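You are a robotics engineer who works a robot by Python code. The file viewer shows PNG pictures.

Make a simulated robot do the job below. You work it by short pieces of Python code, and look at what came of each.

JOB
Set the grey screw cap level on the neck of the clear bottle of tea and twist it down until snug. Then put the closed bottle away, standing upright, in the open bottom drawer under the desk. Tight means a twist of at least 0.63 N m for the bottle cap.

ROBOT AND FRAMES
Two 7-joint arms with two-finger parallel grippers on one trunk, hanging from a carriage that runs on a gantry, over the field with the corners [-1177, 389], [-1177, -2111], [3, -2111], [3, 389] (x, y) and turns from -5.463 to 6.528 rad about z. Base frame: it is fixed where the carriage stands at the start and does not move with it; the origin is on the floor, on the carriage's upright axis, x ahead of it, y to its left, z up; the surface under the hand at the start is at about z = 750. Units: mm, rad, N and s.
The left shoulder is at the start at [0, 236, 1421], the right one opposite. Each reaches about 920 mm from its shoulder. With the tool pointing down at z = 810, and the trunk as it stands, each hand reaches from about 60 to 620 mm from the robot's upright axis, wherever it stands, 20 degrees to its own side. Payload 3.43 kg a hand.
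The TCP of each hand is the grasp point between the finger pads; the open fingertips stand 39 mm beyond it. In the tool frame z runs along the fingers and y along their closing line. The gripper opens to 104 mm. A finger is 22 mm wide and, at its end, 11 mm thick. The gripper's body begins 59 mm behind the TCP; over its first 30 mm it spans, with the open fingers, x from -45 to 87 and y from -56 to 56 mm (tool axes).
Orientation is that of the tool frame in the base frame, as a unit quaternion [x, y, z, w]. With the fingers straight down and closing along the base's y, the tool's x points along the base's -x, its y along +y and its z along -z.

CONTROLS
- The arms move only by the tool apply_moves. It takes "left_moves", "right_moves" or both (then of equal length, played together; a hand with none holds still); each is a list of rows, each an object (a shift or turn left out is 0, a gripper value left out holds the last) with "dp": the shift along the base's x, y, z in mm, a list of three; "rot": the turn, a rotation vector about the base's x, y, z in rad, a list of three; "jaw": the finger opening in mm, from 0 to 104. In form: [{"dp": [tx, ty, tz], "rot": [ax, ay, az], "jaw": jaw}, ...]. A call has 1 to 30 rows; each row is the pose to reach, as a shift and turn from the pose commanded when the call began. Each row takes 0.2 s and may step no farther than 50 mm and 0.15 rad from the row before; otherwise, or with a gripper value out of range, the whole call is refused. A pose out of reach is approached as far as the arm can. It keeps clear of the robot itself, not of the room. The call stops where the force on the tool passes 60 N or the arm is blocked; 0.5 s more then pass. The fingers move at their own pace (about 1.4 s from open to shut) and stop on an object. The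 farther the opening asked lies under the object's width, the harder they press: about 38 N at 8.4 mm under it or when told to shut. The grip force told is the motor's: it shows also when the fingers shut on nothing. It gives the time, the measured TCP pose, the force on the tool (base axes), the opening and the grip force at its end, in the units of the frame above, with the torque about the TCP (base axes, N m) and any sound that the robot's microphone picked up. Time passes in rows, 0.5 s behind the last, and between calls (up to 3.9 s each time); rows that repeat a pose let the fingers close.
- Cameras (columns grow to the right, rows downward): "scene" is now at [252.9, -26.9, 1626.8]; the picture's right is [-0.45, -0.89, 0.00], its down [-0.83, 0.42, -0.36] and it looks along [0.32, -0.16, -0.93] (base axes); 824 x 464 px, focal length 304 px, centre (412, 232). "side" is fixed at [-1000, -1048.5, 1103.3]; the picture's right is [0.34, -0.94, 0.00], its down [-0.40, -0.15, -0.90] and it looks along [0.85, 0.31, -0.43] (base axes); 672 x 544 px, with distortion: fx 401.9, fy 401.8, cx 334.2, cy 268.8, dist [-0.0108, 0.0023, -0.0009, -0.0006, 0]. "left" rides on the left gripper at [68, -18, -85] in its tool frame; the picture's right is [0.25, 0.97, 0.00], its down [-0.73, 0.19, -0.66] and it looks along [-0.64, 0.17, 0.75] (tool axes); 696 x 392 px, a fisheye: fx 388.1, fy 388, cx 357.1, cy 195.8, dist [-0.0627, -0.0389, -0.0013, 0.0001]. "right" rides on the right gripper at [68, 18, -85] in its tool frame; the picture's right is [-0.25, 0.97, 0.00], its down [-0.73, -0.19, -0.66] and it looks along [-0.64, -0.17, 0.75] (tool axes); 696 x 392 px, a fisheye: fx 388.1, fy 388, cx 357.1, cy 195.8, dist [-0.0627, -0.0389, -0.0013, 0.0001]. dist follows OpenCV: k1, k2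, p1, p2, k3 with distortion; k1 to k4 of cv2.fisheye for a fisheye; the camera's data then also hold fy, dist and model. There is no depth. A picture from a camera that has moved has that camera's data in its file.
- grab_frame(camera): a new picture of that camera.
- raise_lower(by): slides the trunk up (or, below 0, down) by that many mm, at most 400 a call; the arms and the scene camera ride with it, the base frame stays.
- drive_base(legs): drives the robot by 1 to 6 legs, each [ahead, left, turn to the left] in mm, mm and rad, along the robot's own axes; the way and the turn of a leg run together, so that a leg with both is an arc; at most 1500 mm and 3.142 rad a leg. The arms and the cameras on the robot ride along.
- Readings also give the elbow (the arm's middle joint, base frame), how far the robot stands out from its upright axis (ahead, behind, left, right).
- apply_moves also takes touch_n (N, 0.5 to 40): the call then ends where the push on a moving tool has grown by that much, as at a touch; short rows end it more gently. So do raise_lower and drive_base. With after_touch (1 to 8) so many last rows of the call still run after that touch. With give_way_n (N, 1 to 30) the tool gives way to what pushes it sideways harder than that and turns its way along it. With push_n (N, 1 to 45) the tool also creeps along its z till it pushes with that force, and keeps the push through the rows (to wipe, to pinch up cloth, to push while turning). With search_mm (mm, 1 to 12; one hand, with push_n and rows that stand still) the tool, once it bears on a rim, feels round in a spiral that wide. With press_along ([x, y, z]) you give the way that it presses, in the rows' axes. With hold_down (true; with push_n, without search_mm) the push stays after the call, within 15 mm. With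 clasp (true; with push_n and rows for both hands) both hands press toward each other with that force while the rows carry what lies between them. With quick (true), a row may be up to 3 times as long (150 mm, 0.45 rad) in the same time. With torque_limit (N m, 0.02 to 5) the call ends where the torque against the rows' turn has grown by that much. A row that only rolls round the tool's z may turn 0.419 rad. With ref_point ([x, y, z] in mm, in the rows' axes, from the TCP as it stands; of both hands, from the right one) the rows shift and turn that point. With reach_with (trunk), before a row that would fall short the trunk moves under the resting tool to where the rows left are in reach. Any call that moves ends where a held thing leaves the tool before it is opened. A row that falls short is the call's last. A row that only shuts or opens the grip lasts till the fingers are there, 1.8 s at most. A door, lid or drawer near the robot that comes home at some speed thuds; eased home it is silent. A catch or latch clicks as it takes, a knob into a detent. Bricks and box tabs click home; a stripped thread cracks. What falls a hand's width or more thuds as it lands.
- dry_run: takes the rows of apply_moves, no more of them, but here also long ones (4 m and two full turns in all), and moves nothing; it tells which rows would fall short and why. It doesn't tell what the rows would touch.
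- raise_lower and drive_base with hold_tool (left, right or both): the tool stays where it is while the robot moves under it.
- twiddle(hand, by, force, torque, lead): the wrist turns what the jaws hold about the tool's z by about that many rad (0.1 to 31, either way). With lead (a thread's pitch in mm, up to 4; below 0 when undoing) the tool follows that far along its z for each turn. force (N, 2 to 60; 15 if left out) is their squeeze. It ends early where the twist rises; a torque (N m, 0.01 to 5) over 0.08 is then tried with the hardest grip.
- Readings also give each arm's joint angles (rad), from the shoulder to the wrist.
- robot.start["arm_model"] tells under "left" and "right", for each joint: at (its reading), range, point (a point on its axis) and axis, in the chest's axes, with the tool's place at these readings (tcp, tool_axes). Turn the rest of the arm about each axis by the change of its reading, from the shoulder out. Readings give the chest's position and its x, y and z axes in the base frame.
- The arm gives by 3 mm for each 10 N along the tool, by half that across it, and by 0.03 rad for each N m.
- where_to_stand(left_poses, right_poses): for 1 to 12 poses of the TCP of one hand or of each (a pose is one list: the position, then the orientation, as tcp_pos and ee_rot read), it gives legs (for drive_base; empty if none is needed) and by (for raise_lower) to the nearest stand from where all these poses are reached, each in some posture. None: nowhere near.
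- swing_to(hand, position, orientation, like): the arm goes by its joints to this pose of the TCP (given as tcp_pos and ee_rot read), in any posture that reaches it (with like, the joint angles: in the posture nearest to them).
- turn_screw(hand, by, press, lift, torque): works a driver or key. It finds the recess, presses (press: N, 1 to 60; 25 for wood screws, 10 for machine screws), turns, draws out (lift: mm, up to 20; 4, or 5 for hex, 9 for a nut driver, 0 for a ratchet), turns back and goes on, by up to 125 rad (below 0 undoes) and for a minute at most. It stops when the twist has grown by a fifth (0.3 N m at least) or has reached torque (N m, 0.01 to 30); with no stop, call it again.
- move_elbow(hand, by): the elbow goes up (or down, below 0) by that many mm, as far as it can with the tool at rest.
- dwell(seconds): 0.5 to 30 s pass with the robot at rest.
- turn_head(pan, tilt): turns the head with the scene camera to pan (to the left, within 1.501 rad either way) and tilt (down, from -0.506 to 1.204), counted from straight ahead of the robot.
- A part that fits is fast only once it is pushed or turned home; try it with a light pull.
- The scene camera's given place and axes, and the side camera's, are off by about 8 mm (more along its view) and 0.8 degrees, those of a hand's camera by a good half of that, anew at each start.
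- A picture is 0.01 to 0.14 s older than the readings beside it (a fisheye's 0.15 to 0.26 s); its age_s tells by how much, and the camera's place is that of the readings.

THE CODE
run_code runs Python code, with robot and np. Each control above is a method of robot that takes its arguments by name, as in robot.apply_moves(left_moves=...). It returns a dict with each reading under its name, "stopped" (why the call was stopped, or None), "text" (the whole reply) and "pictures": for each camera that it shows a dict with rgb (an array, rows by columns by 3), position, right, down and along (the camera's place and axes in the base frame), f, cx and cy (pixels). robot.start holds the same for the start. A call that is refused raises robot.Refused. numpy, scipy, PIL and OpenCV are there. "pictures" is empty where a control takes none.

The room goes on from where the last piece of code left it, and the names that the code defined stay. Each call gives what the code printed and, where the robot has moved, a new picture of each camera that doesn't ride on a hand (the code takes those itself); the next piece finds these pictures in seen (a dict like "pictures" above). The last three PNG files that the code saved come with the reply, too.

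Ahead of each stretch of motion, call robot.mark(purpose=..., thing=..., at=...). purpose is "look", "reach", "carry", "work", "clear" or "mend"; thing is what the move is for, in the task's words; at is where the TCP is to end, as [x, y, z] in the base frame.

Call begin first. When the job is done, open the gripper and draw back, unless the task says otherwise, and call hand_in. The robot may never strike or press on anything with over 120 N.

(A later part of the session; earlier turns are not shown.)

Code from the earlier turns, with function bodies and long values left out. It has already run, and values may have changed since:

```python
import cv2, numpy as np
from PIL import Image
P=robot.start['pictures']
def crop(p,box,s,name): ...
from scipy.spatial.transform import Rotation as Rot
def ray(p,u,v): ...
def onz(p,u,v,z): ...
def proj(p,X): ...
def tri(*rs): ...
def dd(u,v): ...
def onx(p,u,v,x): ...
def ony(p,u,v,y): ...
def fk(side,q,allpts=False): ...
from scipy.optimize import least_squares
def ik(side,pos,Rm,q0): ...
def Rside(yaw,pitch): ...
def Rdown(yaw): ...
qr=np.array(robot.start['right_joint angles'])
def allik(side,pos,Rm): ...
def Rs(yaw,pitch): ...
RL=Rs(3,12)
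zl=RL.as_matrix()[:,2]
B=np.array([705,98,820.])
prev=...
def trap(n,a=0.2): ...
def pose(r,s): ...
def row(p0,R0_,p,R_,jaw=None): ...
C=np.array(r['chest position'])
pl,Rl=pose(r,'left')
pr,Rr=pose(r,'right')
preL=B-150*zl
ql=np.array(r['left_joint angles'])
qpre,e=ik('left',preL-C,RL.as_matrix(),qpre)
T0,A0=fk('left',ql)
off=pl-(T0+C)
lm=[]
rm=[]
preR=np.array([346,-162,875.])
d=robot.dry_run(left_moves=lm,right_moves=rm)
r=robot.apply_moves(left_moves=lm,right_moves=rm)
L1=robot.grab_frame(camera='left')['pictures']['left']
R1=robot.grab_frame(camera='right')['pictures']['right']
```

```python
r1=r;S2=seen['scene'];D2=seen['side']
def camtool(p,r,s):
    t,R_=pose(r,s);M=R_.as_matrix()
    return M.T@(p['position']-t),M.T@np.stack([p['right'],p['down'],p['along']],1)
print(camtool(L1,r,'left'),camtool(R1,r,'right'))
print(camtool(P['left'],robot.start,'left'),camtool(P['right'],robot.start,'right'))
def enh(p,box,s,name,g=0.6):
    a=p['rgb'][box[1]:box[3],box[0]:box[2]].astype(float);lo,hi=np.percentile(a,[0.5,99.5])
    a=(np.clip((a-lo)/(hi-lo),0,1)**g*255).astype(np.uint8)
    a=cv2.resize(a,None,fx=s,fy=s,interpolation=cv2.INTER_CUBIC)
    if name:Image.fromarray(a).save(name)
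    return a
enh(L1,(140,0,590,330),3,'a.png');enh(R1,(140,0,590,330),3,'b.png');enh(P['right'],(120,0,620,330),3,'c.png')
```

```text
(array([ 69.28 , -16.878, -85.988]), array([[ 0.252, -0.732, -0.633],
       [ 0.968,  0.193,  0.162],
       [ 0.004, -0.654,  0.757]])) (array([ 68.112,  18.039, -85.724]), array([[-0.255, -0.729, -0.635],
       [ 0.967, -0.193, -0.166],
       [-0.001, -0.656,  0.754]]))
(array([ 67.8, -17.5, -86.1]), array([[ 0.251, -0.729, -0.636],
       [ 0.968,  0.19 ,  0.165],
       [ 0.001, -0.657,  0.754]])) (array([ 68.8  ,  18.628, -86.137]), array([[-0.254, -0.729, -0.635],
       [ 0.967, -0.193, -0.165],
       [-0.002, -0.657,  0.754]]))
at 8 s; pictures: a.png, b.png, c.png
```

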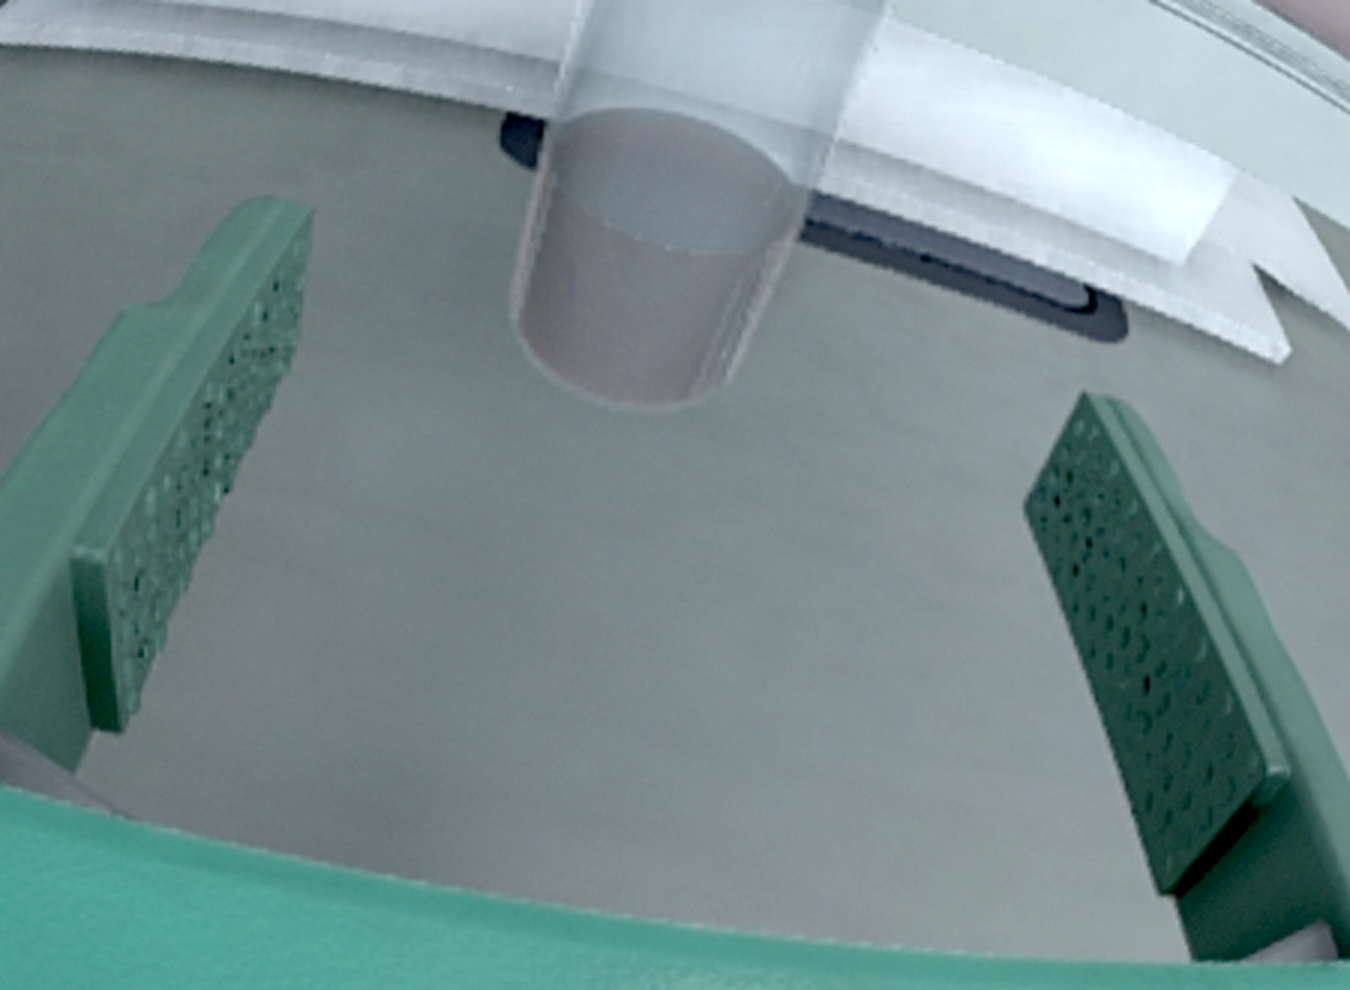

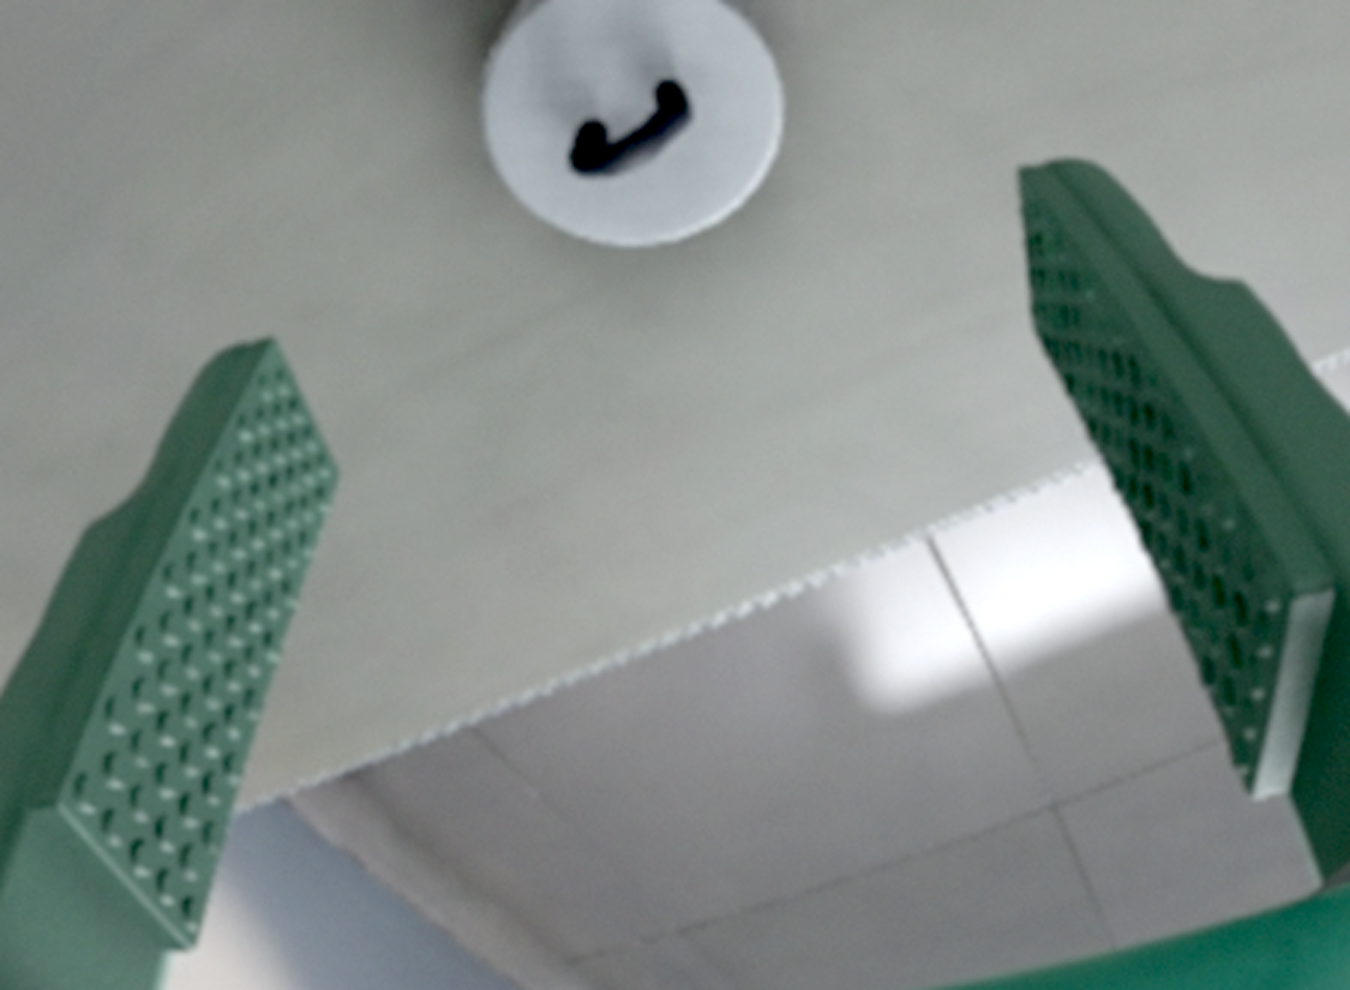

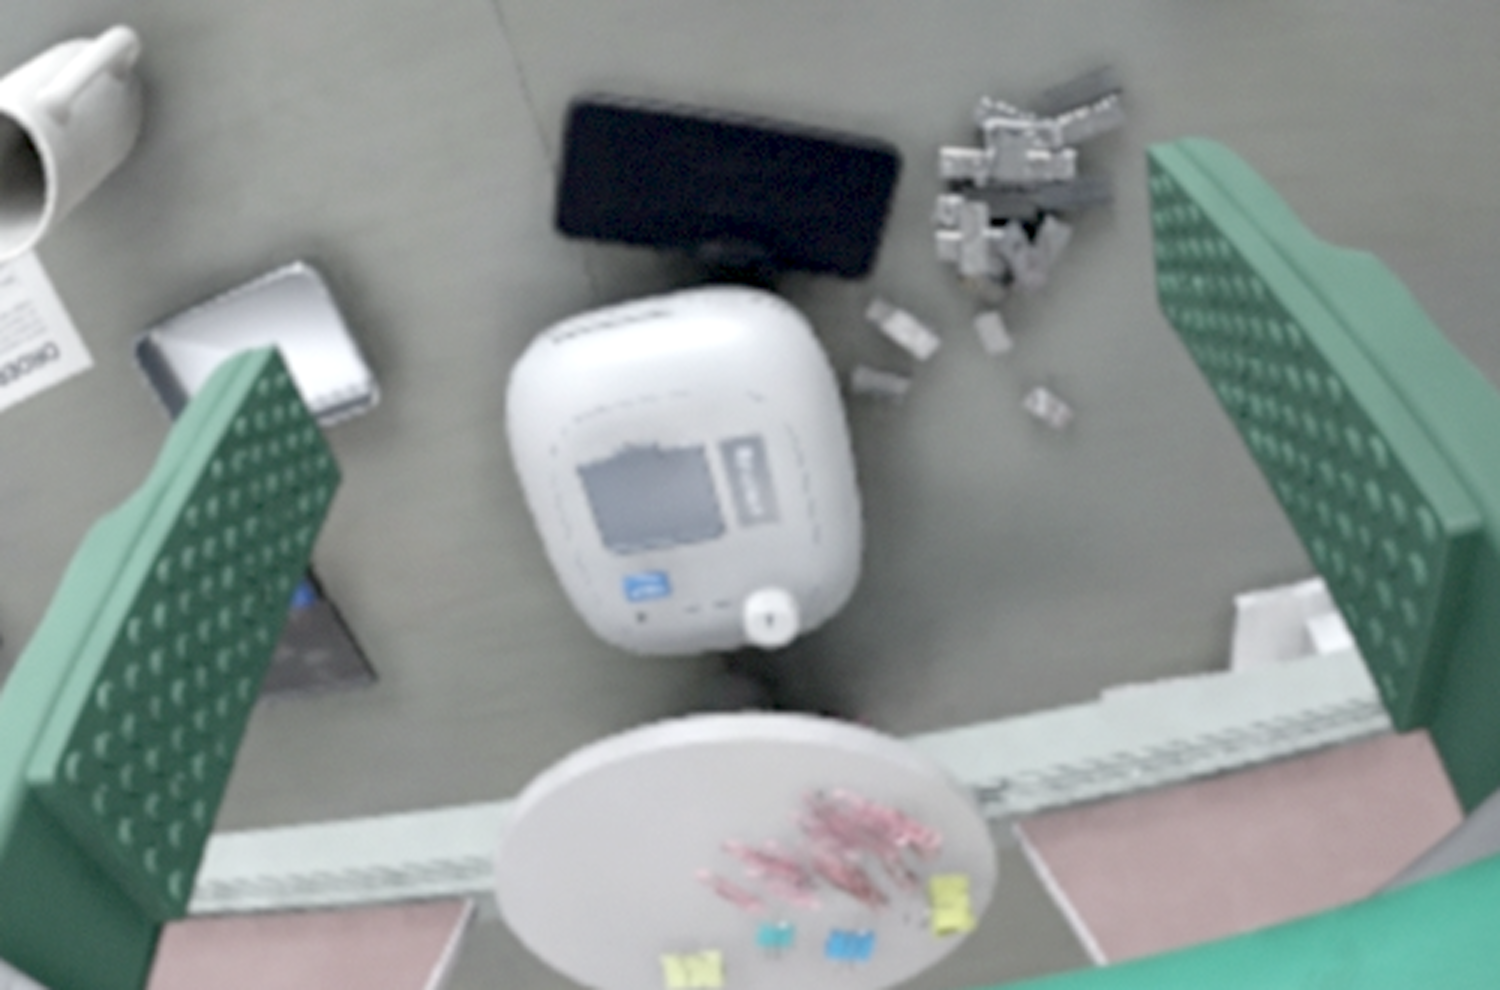

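```python
def px(u,v,x0,y0,s): return (x0+(u+0.5)/s-0.5,y0+(v+0.5)/s-0.5)
NOM={'left':camtool(P['left'],robot.start,'left'),'right':camtool(R1,r1,'right')}
NOM['left']=(np.array([68.4,-17.6,-85.7]),Rot.from_matrix(NOM['left'][1]).as_matrix());NOM['right']=(np.array([68.3,18.2,-85.6]),Rot.from_matrix(NOM['right'][1]).as_matrix())
def toolcam(s,c):
    p=dict(P[s]);M=Rot.from_rotvec(c[3:6]).as_matrix()@NOM[s][1]
    p.update(position=NOM[s][0]+c[:3],right=M[:,0],down=M[:,1],along=M[:,2]);return p
# (side,width,x0, [(sy,sx,tip,u,v)])
OBS=[('left',104,140,[(-1,1,1,315,207),(-1,1,0,106,556),(-1,-1,0,122,731),(1,1,1,1085,391),(1,-1,1,1022,508),(1,1,0,1266,777),(1,-1,0,1160,894)]),
('right',84.8,140,[(-1,1,1,272,337),(-1,-1,1,341,473),(-1,1,0,62,806),(-1,-1,0,194,948),(1,1,1,1018,168),(1,-1,1,1034,330),(1,1,0,1294,596),(1,-1,0,1254,798)]),
('right',104,120,[(-1,1,1,275,345),(-1,-1,1,343,477),(-1,1,0,52,778),(-1,-1,0,185,916),(1,1,1,1146,147),(1,-1,1,1158,302),(1,1,0,1447,527),(1,-1,0,1397,731)])]
def res(x):
    o=[]
    for s,w,x0,pts in OBS:
        c=x[:6] if s=='left' else x[6:12];p=toolcam(s,c);dz=x[14] if w<100 else 0;dw=x[15] if w<100 else 0
        for sy,sx,tip,u,v in pts:
            X=[sx*x[12],sy*(w/2+x[16]+dw),(39 if tip else x[13])+dz]
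            o+=list((proj(p,X)[0]-px(u,v,x0,0,3))/0.7)
    for c in (x[:6],x[6:12]): o+=list(c[:3]/3)+list(c[3:]/0.006)
    o+=[(x[12]-11)/0.5,x[15]/0.4,x[16]/0.5]
    return np.array(o)
x0=np.r_[np.zeros(12),11,-20,0,0,0]
f=least_squares(res,x0);print(f.x,np.abs(f.fun).max(),np.sqrt((f.fun**2).mean()))
CAL={'left':f.x[:6],'right':f.x[6:12]}
def fix(p,r,s):
    t,R_=pose(r,s);M=R_.as_matrix();q=toolcam(s,CAL[s])
    # average the two pose readings
    Mp=Rot.from_matrix(np.stack([p['right'],p['down'],p['along']],1)@NOM[s][1].T)
    tp=p['position']-Mp.apply(NOM[s][0])
    t=(t+tp)/2;M=(Rot.from_rotvec((Mp*R_.inv()).as_rotvec()/2)*R_).as_matrix()
    q.update(rgb=p['rgb'],position=t+M@q['position'],right=M@q['right'],down=M@q['down'],along=M@q['along'],tcp=t,M=M);return q
L1c=fix(L1,r1,'left');R1c=fix(R1,r1,'right')
def circ(p,pts,z):
    X=np.array([onz(p,u,v,z)[:2] for u,v in pts])
    g=least_squares(lambda c:np.linalg.norm(X-c[:2],axis=1)-c[2],np.r_[X.mean(0),25]);return g.x,g.fun.std()
cp=[px(u,v,140,0,3) for u,v in [(483,110),(497,170),(545,222),(635,246),(720,220),(770,160),(784,105),(765,40),(725,2),(505,40)]]
for z in (775,780,785,790):print('cap',z,circ(R1c,cp,z),circ(R1,cp,z)[0])
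bp=[px(u,v,140,0,3) for u,v in [(511,315),(525,352),(560,386),(600,406),(650,414),(695,405),(730,382)]]
print('base',circ(L1c,bp,750),circ(L1,bp,750))
ed=[px(u,v,140,0,3) for u,v in [(580,2),(556,85),(533,180),(513,285),(890,5),(848,120),(803,235),(752,345)]]
def fitb(p,bp,ed,z=750,c0=(705,98,31)):
    def g(c):
        o=[np.linalg.norm(onz(p,u,v,z)[:2]-c[:2])-c[2] for u,v in bp]
        for u,v in ed:
            O,d=ray(p,u,v);d=d[:2]/np.linalg.norm(d[:2]);e=c[:2]-O[:2];o.append(abs(d[0]*e[1]-d[1]*e[0])-c[2])
        return o
    g=least_squares(g,c0);return g.x,g.fun.round(1)
print(fitb(L1c,bp,ed))
enh(D2,(205,105,275,190),10,'a.png',1)
```

```text
[  2.033  -7.251  -5.759   0.002   0.     -0.004  -8.681  -2.783   6.621
   0.006  -0.007  -0.008  10.273 -29.19   -3.86    0.136   0.323] 2.893571124239896 0.9942512179892575
cap 775 (array([ 351.701, -160.169,   24.039]), np.float64(0.22677600873189366)) [ 358.865 -164.917   24.846]
cap 780 (array([ 353.064, -161.026,   23.365]), np.float64(0.22042437529965395)) [ 360.191 -165.746   24.175]
cap 785 (array([ 354.428, -161.884,   22.692]), np.float64(0.21407274186740546)) [ 361.518 -166.574   23.504]
cap 790 (array([ 355.792, -162.741,   22.019]), np.float64(0.20772110843516534)) [ 362.844 -167.403   22.834]
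base (array([711.961,  95.732,  29.515]), np.float64(0.30000195786640227)) (array([714.624,  89.183,  29.115]), np.float64(0.30079336683137475))
(array([713.937,  95.717,  31.129]), array([-1. , -0.7,  0.1,  0.7,  0.5, -0.6, -0.8,  0.1,  0.7,  0.7, -0.3,
       -1. ,  0.3,  1.1,  0.2]))
at 8 s; pictures: a.png
```

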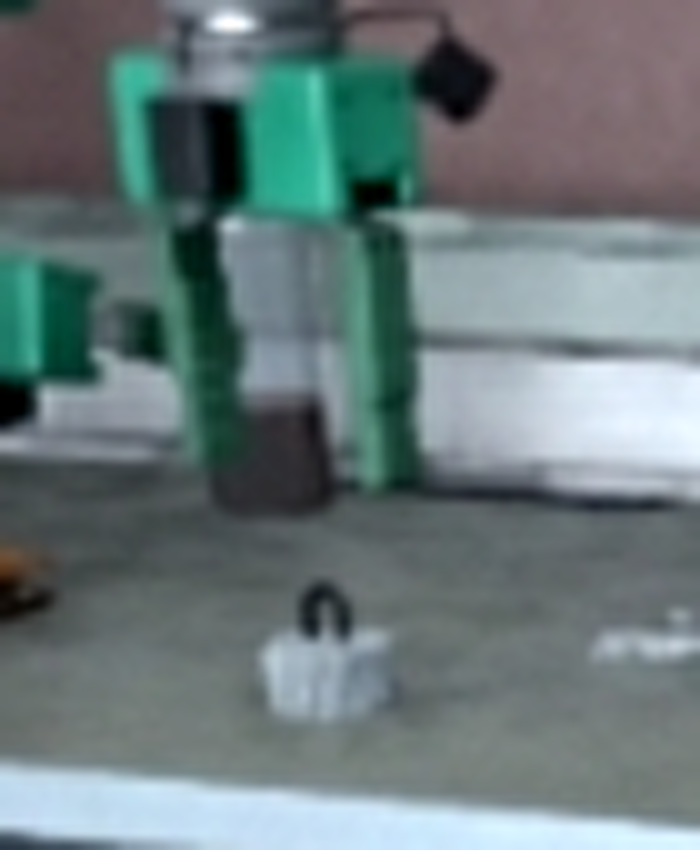

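```python
cmdL=(preL.copy(),RL);cmdR=(preR.copy(),Rdown(165))
gL=np.array([713,95.7,838.])-10*zl;gR=np.array([352,-161,796.])
robot.mark(purpose='reach',thing='clear bottle of tea (left hand) and grey screw cap (right hand)',at=gL.round(1).tolist())
lm=[row(*cmdL,cmdL[0]+(gL-cmdL[0])*s,RL,104-20*s**2) for s in trap(9,0.35)]
rm=[row(*cmdR,cmdR[0]+(gR-cmdR[0])*np.array([min(1,2*s),min(1,2*s),s]),cmdR[1],84-20*s) for s in trap(9,0.35)]
r=robot.apply_moves(left_moves=lm,right_moves=rm);print(r['text'])
cmdL=(gL,RL);cmdR=(gR,cmdR[1]);r2=r
L2=robot.grab_frame(camera='left')['pictures']['left'];R2=robot.grab_frame(camera='right')['pictures']['right']
enh(L2,(140,0,590,330),3,'a.png');enh(R2,(140,0,590,330),3,'b.png')
```

```text
t: 10.6
left_tcp_pos: [702.7, 96.5, 840.7]
left_ee_rot: [0.778, 0.019, 0.627, -0.018]
left_contact_force: [0.3, -0.4, 0.2]
left_ft_torque: [0.02, -0.01, 0.01]
left_width: 85.1
left_grasp_force: 0.2
left_joint angles: [-0.297, 0.319, 0.229, 0.735, 1.295, 0.405, 1.726]
left_elbow: [160.7, 187.1, 1029.1]
right_tcp_pos: [353.2, -160.1, 794.4]
right_ee_rot: [0.991, -0.133, 0.001, 0.001]
right_contact_force: [0.7, 0.8, 0.9]
right_ft_torque: [0.0, 0.02, -0.01]
right_width: 64.7
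right_grasp_force: 0.1
right_joint angles: [-0.211, -0.768, 1.161, 1.171, 2.529, 1.899, -0.133]
right_elbow: [-15.0, -240.0, 1049.1]
left joints allow a turn about the tool's z of: [5.236, -1.222]
right joints allow a turn about the tool's z of: [3.142, -2.967]
trunk travel left (down, up): [-315.0, 325.0]
robot x, y, heading: [-2.5, 2.1, -0.001]
stands out: [744.0, 193.0, 324.0, 326.0]
chest position: [-1.5, 0.3, 1301.0]
chest axes: [[1.0, 0.0, 0.0001], [0.0, 1.0, 0.0], [-0.0001, 0.0, 1.0]]
head pan, tilt: [-0.468, 1.201]
at 11 s; pictures: scene, side, a.png, b.png
```

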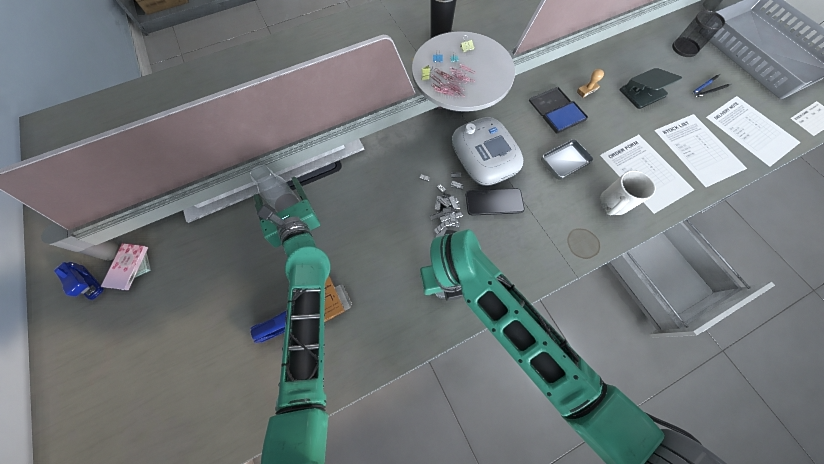

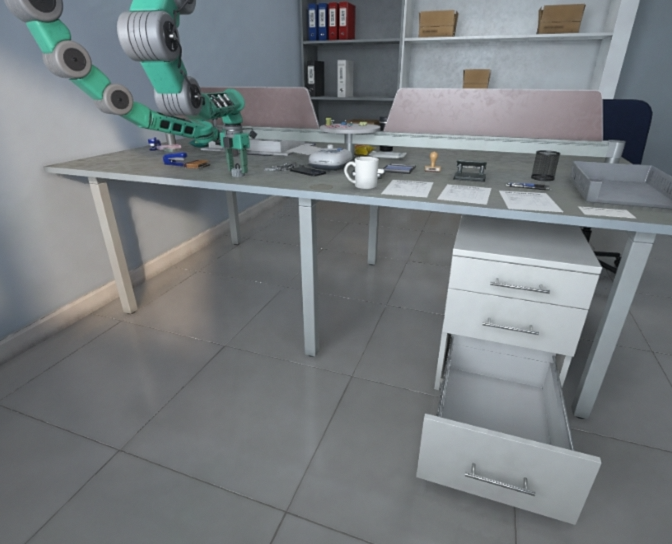

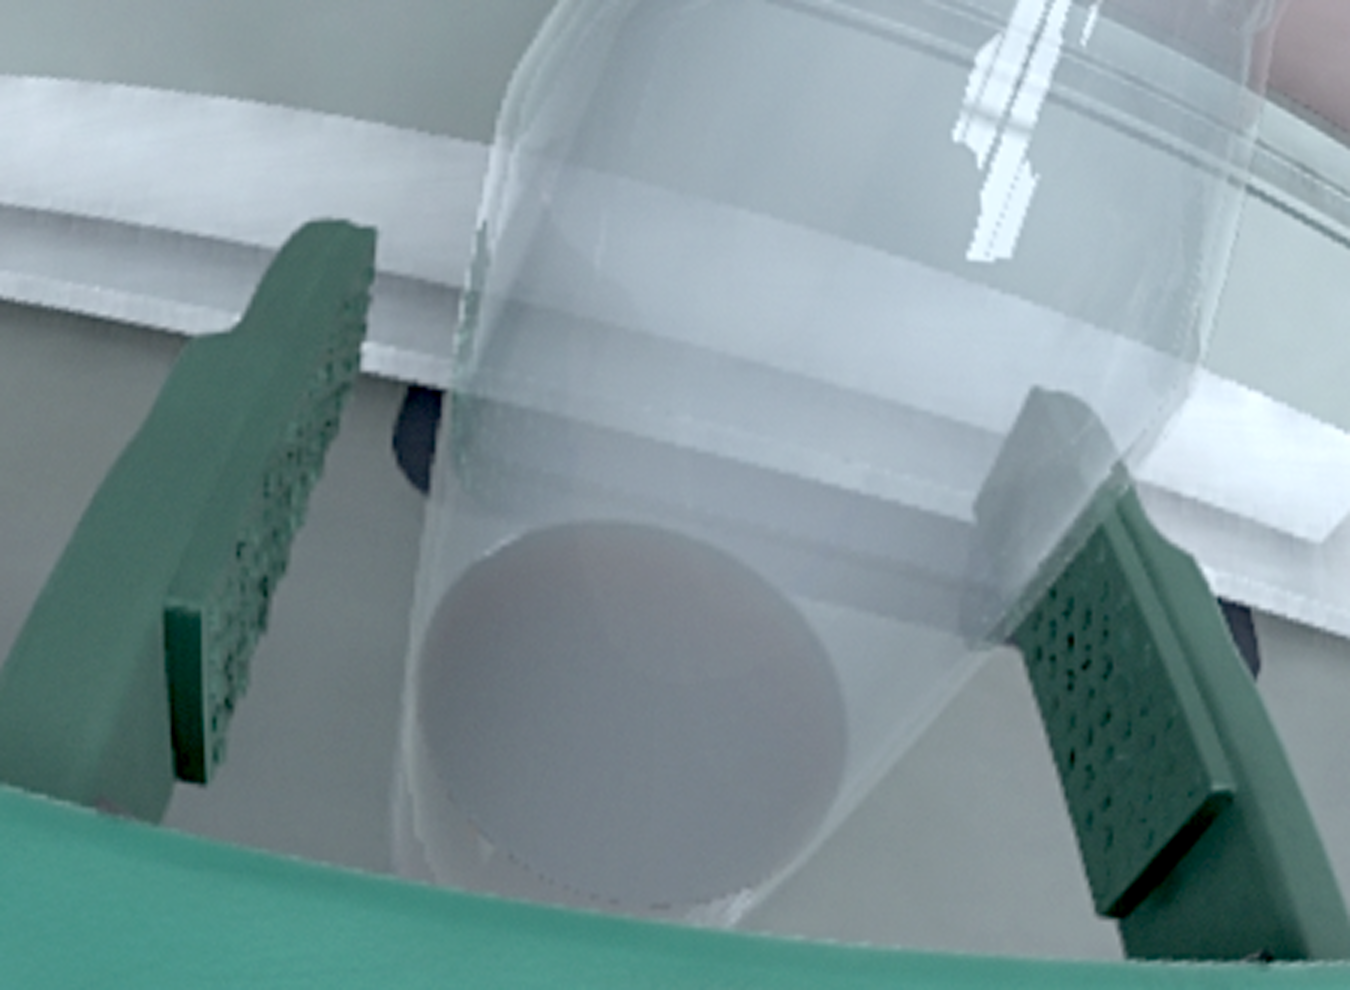

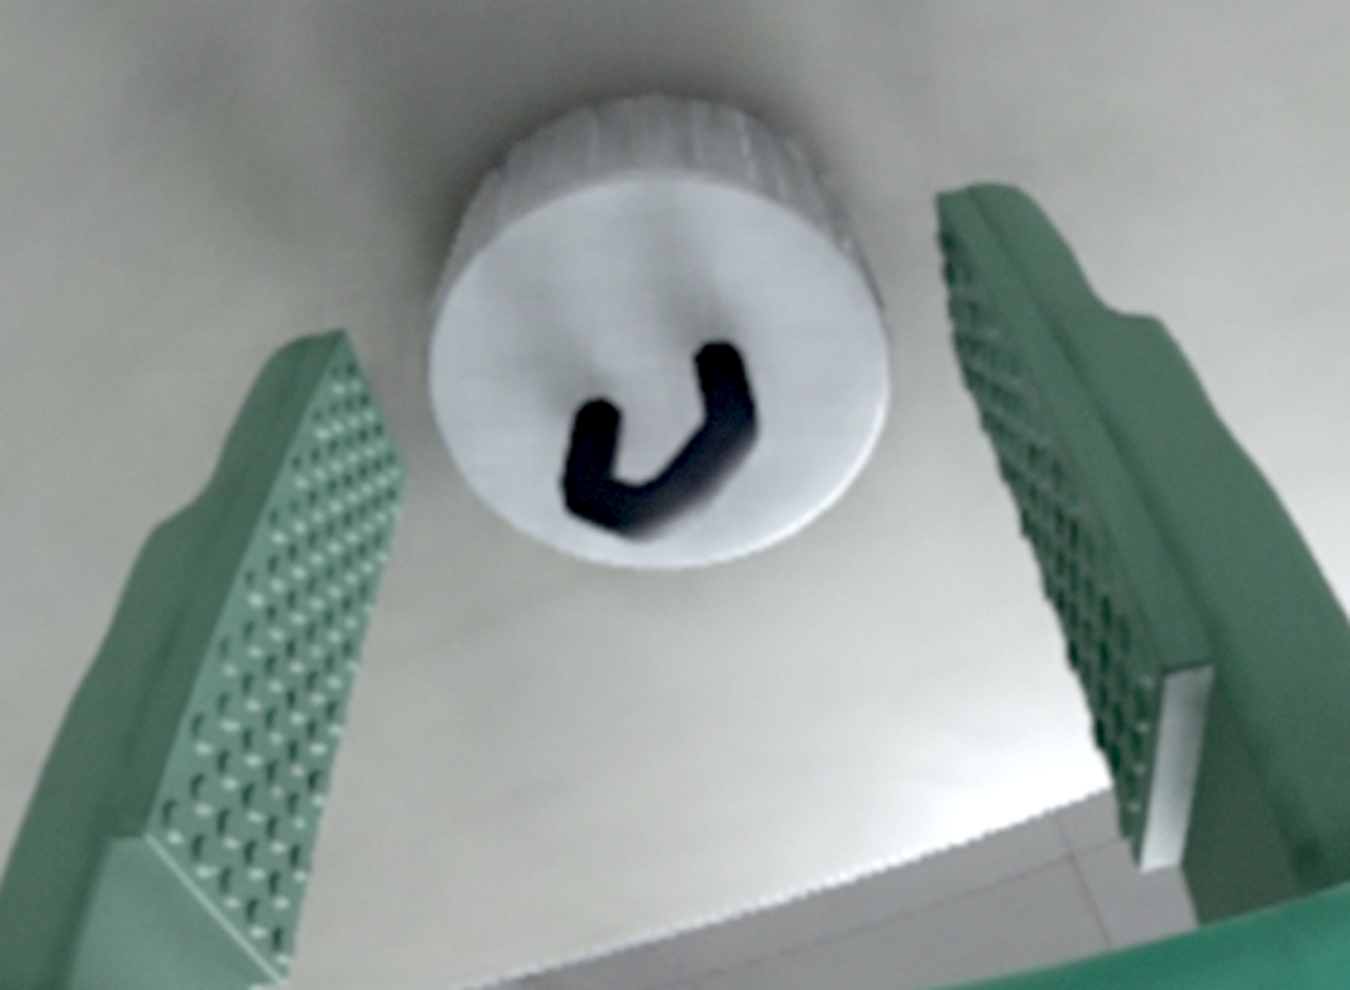

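```python
OBS=OBS[:3]+[('left',85.0,140,[(-1,1,1,376,229),(-1,1,0,198,609),(-1,-1,0,208,783),(1,1,1,1034,384),(1,-1,1,972,510),(1,1,0,1211,790),(1,-1,0,1097,912)]),
('right',64.7,140,[(-1,1,1,343,329),(-1,-1,1,408,470),(-1,1,0,145,834),(-1,-1,0,288,985),(1,1,1,936,195),(1,1,0,1166,670),(1,-1,0,1141,870)])]
def res(x):
    o=[]
    for s,w,x0,pts in OBS:
        c=x[:6] if s=='left' else x[6:12];p=toolcam(s,c);dz=0 if w>100 else (x[14] if w>80 else x[15])
        for sy,sx,tip,u,v in pts:
            X=[sx*x[12],sy*(w/2+x[16]),(39 if tip else x[13])+dz]
            o+=list((proj(p,X)[0]-px(u,v,x0,0,3))/0.7)
    for c in (x[:6],x[6:12]): o+=list(c[:3]/6)+list(c[3:]/0.008)
    o+=[(x[12]-11)/0.7,x[16]/0.7]
    return np.array(o)
f=least_squares(res,f.x);print(f.x,np.abs(f.fun).max(),np.sqrt((f.fun**2).mean()))
print(np.sqrt(np.diag(np.linalg.inv(f.jac.T@f.jac))))
CAL={'left':f.x[:6],'right':f.x[6:12]}
L1c=fix(L1,r1,'left');R1c=fix(R1,r1,'right');L2c=fix(L2,r2,'left');R2c=fix(R2,r2,'right')
cp2=[px(u,v,140,0,3) for u,v in [(429,380),(450,460),(530,538),(665,569),(790,532),(868,455),(890,375),(860,275),(780,202),(660,170),(545,198),(460,280)]]
cb2=[px(u,v,140,0,3) for u,v in [(500,165),(560,118),(655,95),(735,106),(795,143)]]
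for z in (770,775,780):print('cap',z,circ(R1c,cp,z),circ(R2c,cp2,z))
cc=circ(R2c,cp2,775)[0]
for z in (746,750,754): print(z,[round(np.linalg.norm(onz(R2c,u,v,z)[:2]-cc[:2]),1) for u,v in cb2])
print('tcp',R2c['tcp'],L2c['tcp'])
ed2=[px(u,v,140,0,3) for u,v in [(480,200),(441,410),(412,620),(391,800),(1180,410),(1050,590),(900,745),(760,905)]]
print(fitb(L1c,bp,ed));
def fite(p,ed,Rb,c0):
    def g(c):
        o=[]
        for u,v in ed:
            O,d=ray(p,u,v);d=d[:2]/np.linalg.norm(d[:2]);e=c[:2]-O[:2];o.append(abs(d[0]*e[1]-d[1]*e[0])-Rb)
        return o
    g=least_squares(g,c0);return g.x,g.fun.round(1)
for Rb in (30,31):print(fite(L2c,ed2,Rb,(713,96)))
tp2=[px(u,v,140,0,3) for u,v in [(418,690),(450,590),(530,531),(610,520),(720,550),(810,630),(848,730),(825,820),(760,885),(650,907),(540,878)]]
tp1=[px(u,v,140,0,3) for u,v in [(549,160),(580,120),(640,108),(720,125),(775,165),(790,205),(710,254),(640,241),(580,208)]]
for z in (800,805,810):print(z,circ(L1c,tp1,z),circ(L2c,tp2,z))
```

```text
[  2.086  -7.12   -6.608   0.001   0.003  -0.002  -8.288  -2.703   6.267
   0.006  -0.009  -0.008  10.359 -29.51   -3.69   -7.422   0.602] 3.0366606656891855 0.9428435172234443
[0.42  0.385 0.697 0.002 0.002 0.002 0.357 0.242 0.613 0.001 0.002 0.002
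 0.069 0.376 0.099 0.118 0.225]
cap 770 (array([ 350.305, -159.283,   24.777]), np.float64(0.23509683158217573)) (array([ 350.409, -159.423,   24.536]), np.float64(0.2529714922899835))
cap 775 (array([ 351.677, -160.144,   24.103]), np.float64(0.22870387594323166)) (array([ 353.101, -160.919,   23.358]), np.float64(0.24082673973820862))
cap 780 (array([ 353.049, -161.006,   23.429]), np.float64(0.2223109203042901)) (array([ 355.793, -162.414,   22.18 ]), np.float64(0.22868198718646524))
746 [np.float64(23.1), np.float64(22.6), np.float64(22.4), np.float64(22.8), np.float64(22.9)]
750 [np.float64(23.6), np.float64(23.6), np.float64(23.6), np.float64(23.9), np.float64(23.6)]
754 [np.float64(24.1), np.float64(24.6), np.float64(24.8), np.float64(25.0), np.float64(24.4)]
tcp [ 352.813 -160.067  794.629] [703.715  96.884 840.863]
(array([714.36 ,  95.586,  31.262]), array([-1. , -0.7,  0.1,  0.8,  0.5, -0.7, -0.9,  0.1,  0.6,  0.7, -0.3,
       -0.8,  0.4,  1.1,  0.1]))
(array([707.595,  96.456]), array([ 0.1,  0.2, -0.1, -0.3,  0. ,  0.7, -0.6, -0.2]))
(array([710.277,  95.763]), array([ 0.1,  0.2, -0.1, -0.3,  0. ,  0.8, -0.6, -0.2]))
800 (array([711.822,  96.211,  29.55 ]), np.float64(0.9876282923138063)) (array([710.393,  95.392,  29.888]), np.float64(0.20682320098953244))
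805 (array([703.65 ,  96.772,  28.497]), np.float64(0.9524272291833903)) (array([707.174,  96.237,  28.732]), np.float64(0.19882614521051245))
810 (array([695.477,  97.333,  27.444]), np.float64(0.9172261660529469)) (array([703.955,  97.081,  27.576]), np.float64(0.19082908943149757))
at 11 s; pictures: none, as the robot has not moved
```

```python
def overlay(p,box,s,circles,name,g=0.7):
    a=enh(p,box,s,None,g).copy()
    for (c,Rr_,col) in circles:
        th=np.linspace(0,2*np.pi,72,endpoint=False)
        uv=proj(p,np.array(c)+np.stack([Rr_*np.cos(th),Rr_*np.sin(th),0*th],1))
        for u,v in uv: cv2.circle(a,(int(round((u-box[0]+.5)*s-.5)),int(round((v-box[1]+.5)*s-.5))),1,col,-1)
    Image.fromarray(a).save(name)
overlay(R2c,(270,20,450,200),6,[((350.4,-159.4,770),24.5,(255,0,0)),((350.4,-159.4,750),25.0,(255,0,0)),((353.1,-160.9,750),23.6,(0,0,255))],'a.png')
enh(seen['side'],(220,145,260,190),20,'b.png',1)
overlay(R1c,(290,0,420,100),8,[((350.3,-159.3,770),24.77,(255,0,0))],'c.png')
```

```text
at 11 s; pictures: a.png, b.png, c.png
```

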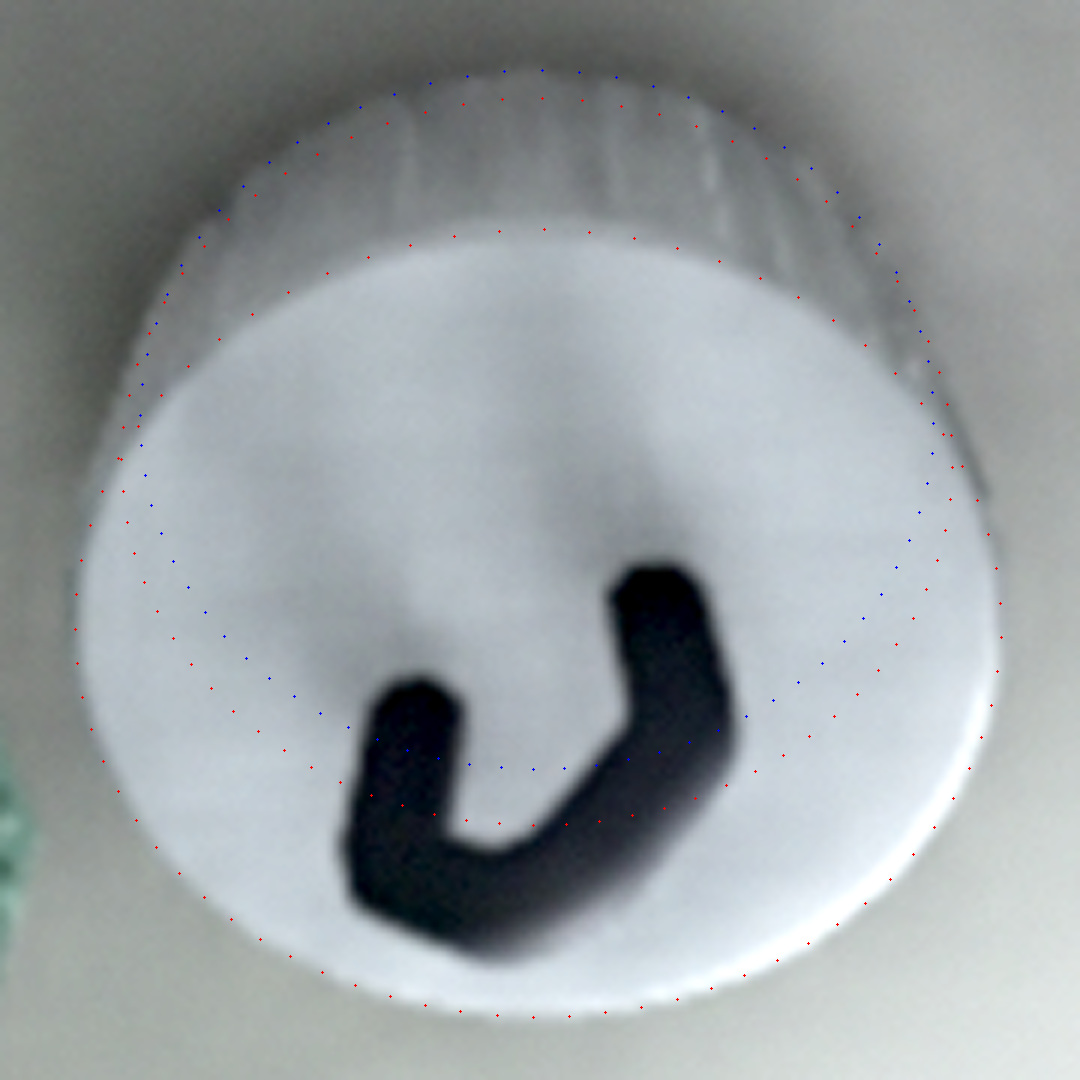

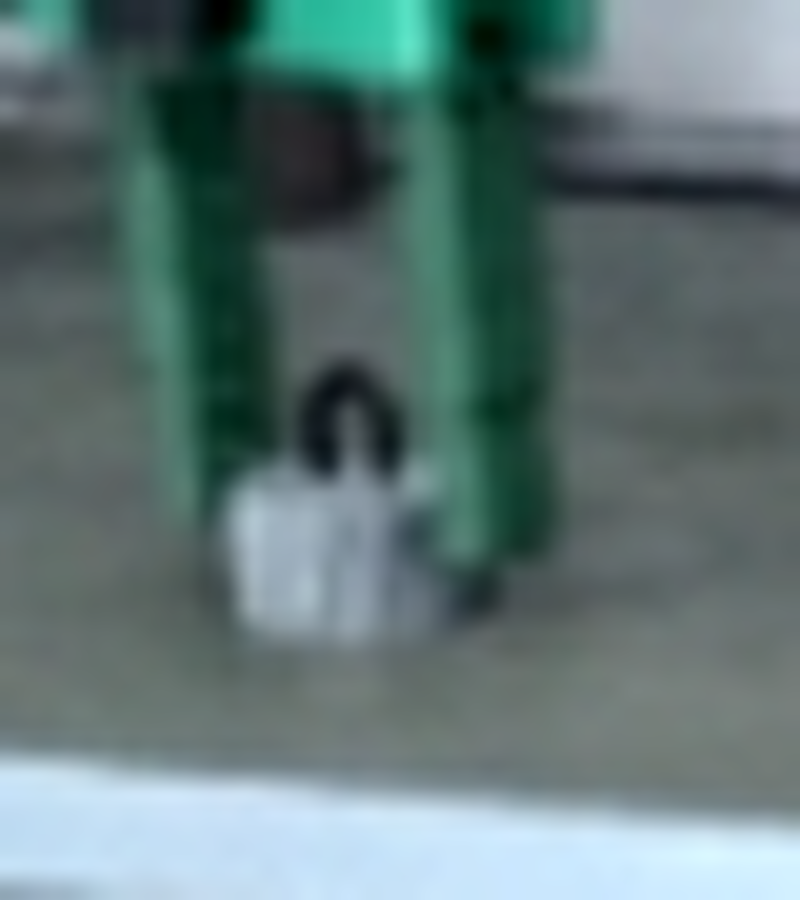

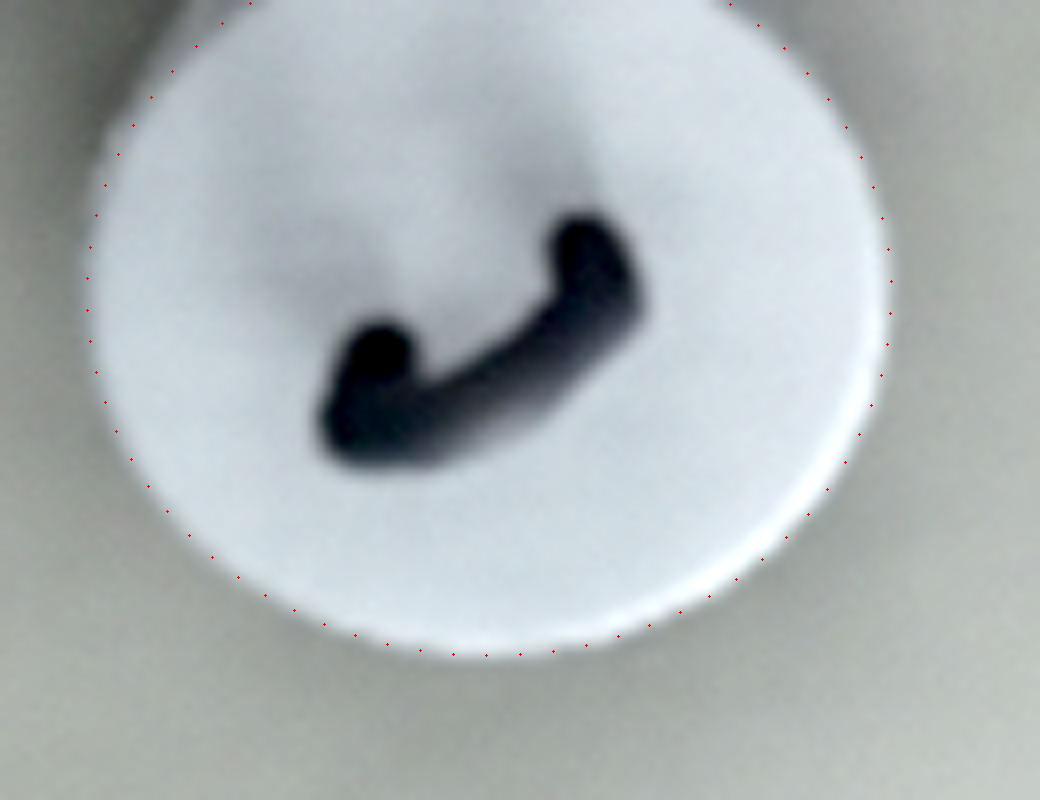

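```python
gR2=gR+np.array([-1.1,-0.1,-11]);gL2=gL+np.array([0,-1.2,0])
robot.mark(purpose='reach',thing='grey screw cap (right hand) and clear bottle of tea (left hand)',at=gR2.round(1).tolist())
ss=[0.4,0.8,1,1,1,1]
lm=[row(*cmdL,cmdL[0]+(gL2-cmdL[0])*s,RL,j) for s,j in zip(ss,[76,68,60,50,50,50])]
rm=[row(*cmdR,cmdR[0]+(gR2-cmdR[0])*s,cmdR[1],j) for s,j in zip(ss,[60,55,50,36,36,36])]
r=robot.apply_moves(left_moves=lm,right_moves=rm);print(r['text'])
cmdL=(gL2,RL);cmdR=(gR2,cmdR[1]);r3=r
L3=robot.grab_frame(camera='left')['pictures']['left'];R3=robot.grab_frame(camera='right')['pictures']['right']
enh(L3,(140,0,590,330),3,'a.png');enh(R3,(140,0,590,330),3,'b.png')
```

```text
t: 12.9
left_tcp_pos: [703.6, 94.1, 839.9]
left_ee_rot: [0.775, 0.022, 0.631, -0.019]
left_contact_force: [0.7, 0.5, 0.5]
left_mean force: [0.1, -0.46, 0.0]
left_ft_torque: [0.03, -0.02, 0.02]
left_width: 61.0
left_grasp_force: 34.6
left_joint angles: [-0.298, 0.339, 0.197, 0.738, 1.25, 0.41, 1.773]
left_elbow: [162.5, 187.2, 1028.7]
right_tcp_pos: [352.5, -160.9, 783.5]
right_ee_rot: [0.992, -0.128, 0.001, 0.002]
right_contact_force: [-0.1, -0.4, -0.5]
right_mean force: [-0.02, 0.37, -0.08]
right_ft_torque: [0.02, -0.02, -0.01]
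right_width: 48.0
right_grasp_force: 37.8
right_joint angles: [-0.211, -0.763, 1.154, 1.143, 2.552, 1.854, -0.119]
right_elbow: [-15.7, -239.5, 1051.3]
left joints allow a turn about the tool's z of: [5.236, -1.222]
right joints allow a turn about the tool's z of: [3.142, -2.967]
trunk travel left (down, up): [-315.0, 325.0]
robot x, y, heading: [-2.5, 2.1, -0.001]
stands out: [739.0, 192.0, 324.0, 326.0]
chest position: [-0.0, 0.4, 1303.7]
chest axes: [[1.0, 0.0, 0.0], [0.0, 1.0, 0.0], [0.0, 0.0, 1.0]]
head pan, tilt: [-0.468, 1.201]
at 13 s; pictures: scene, side, a.png, b.png
```

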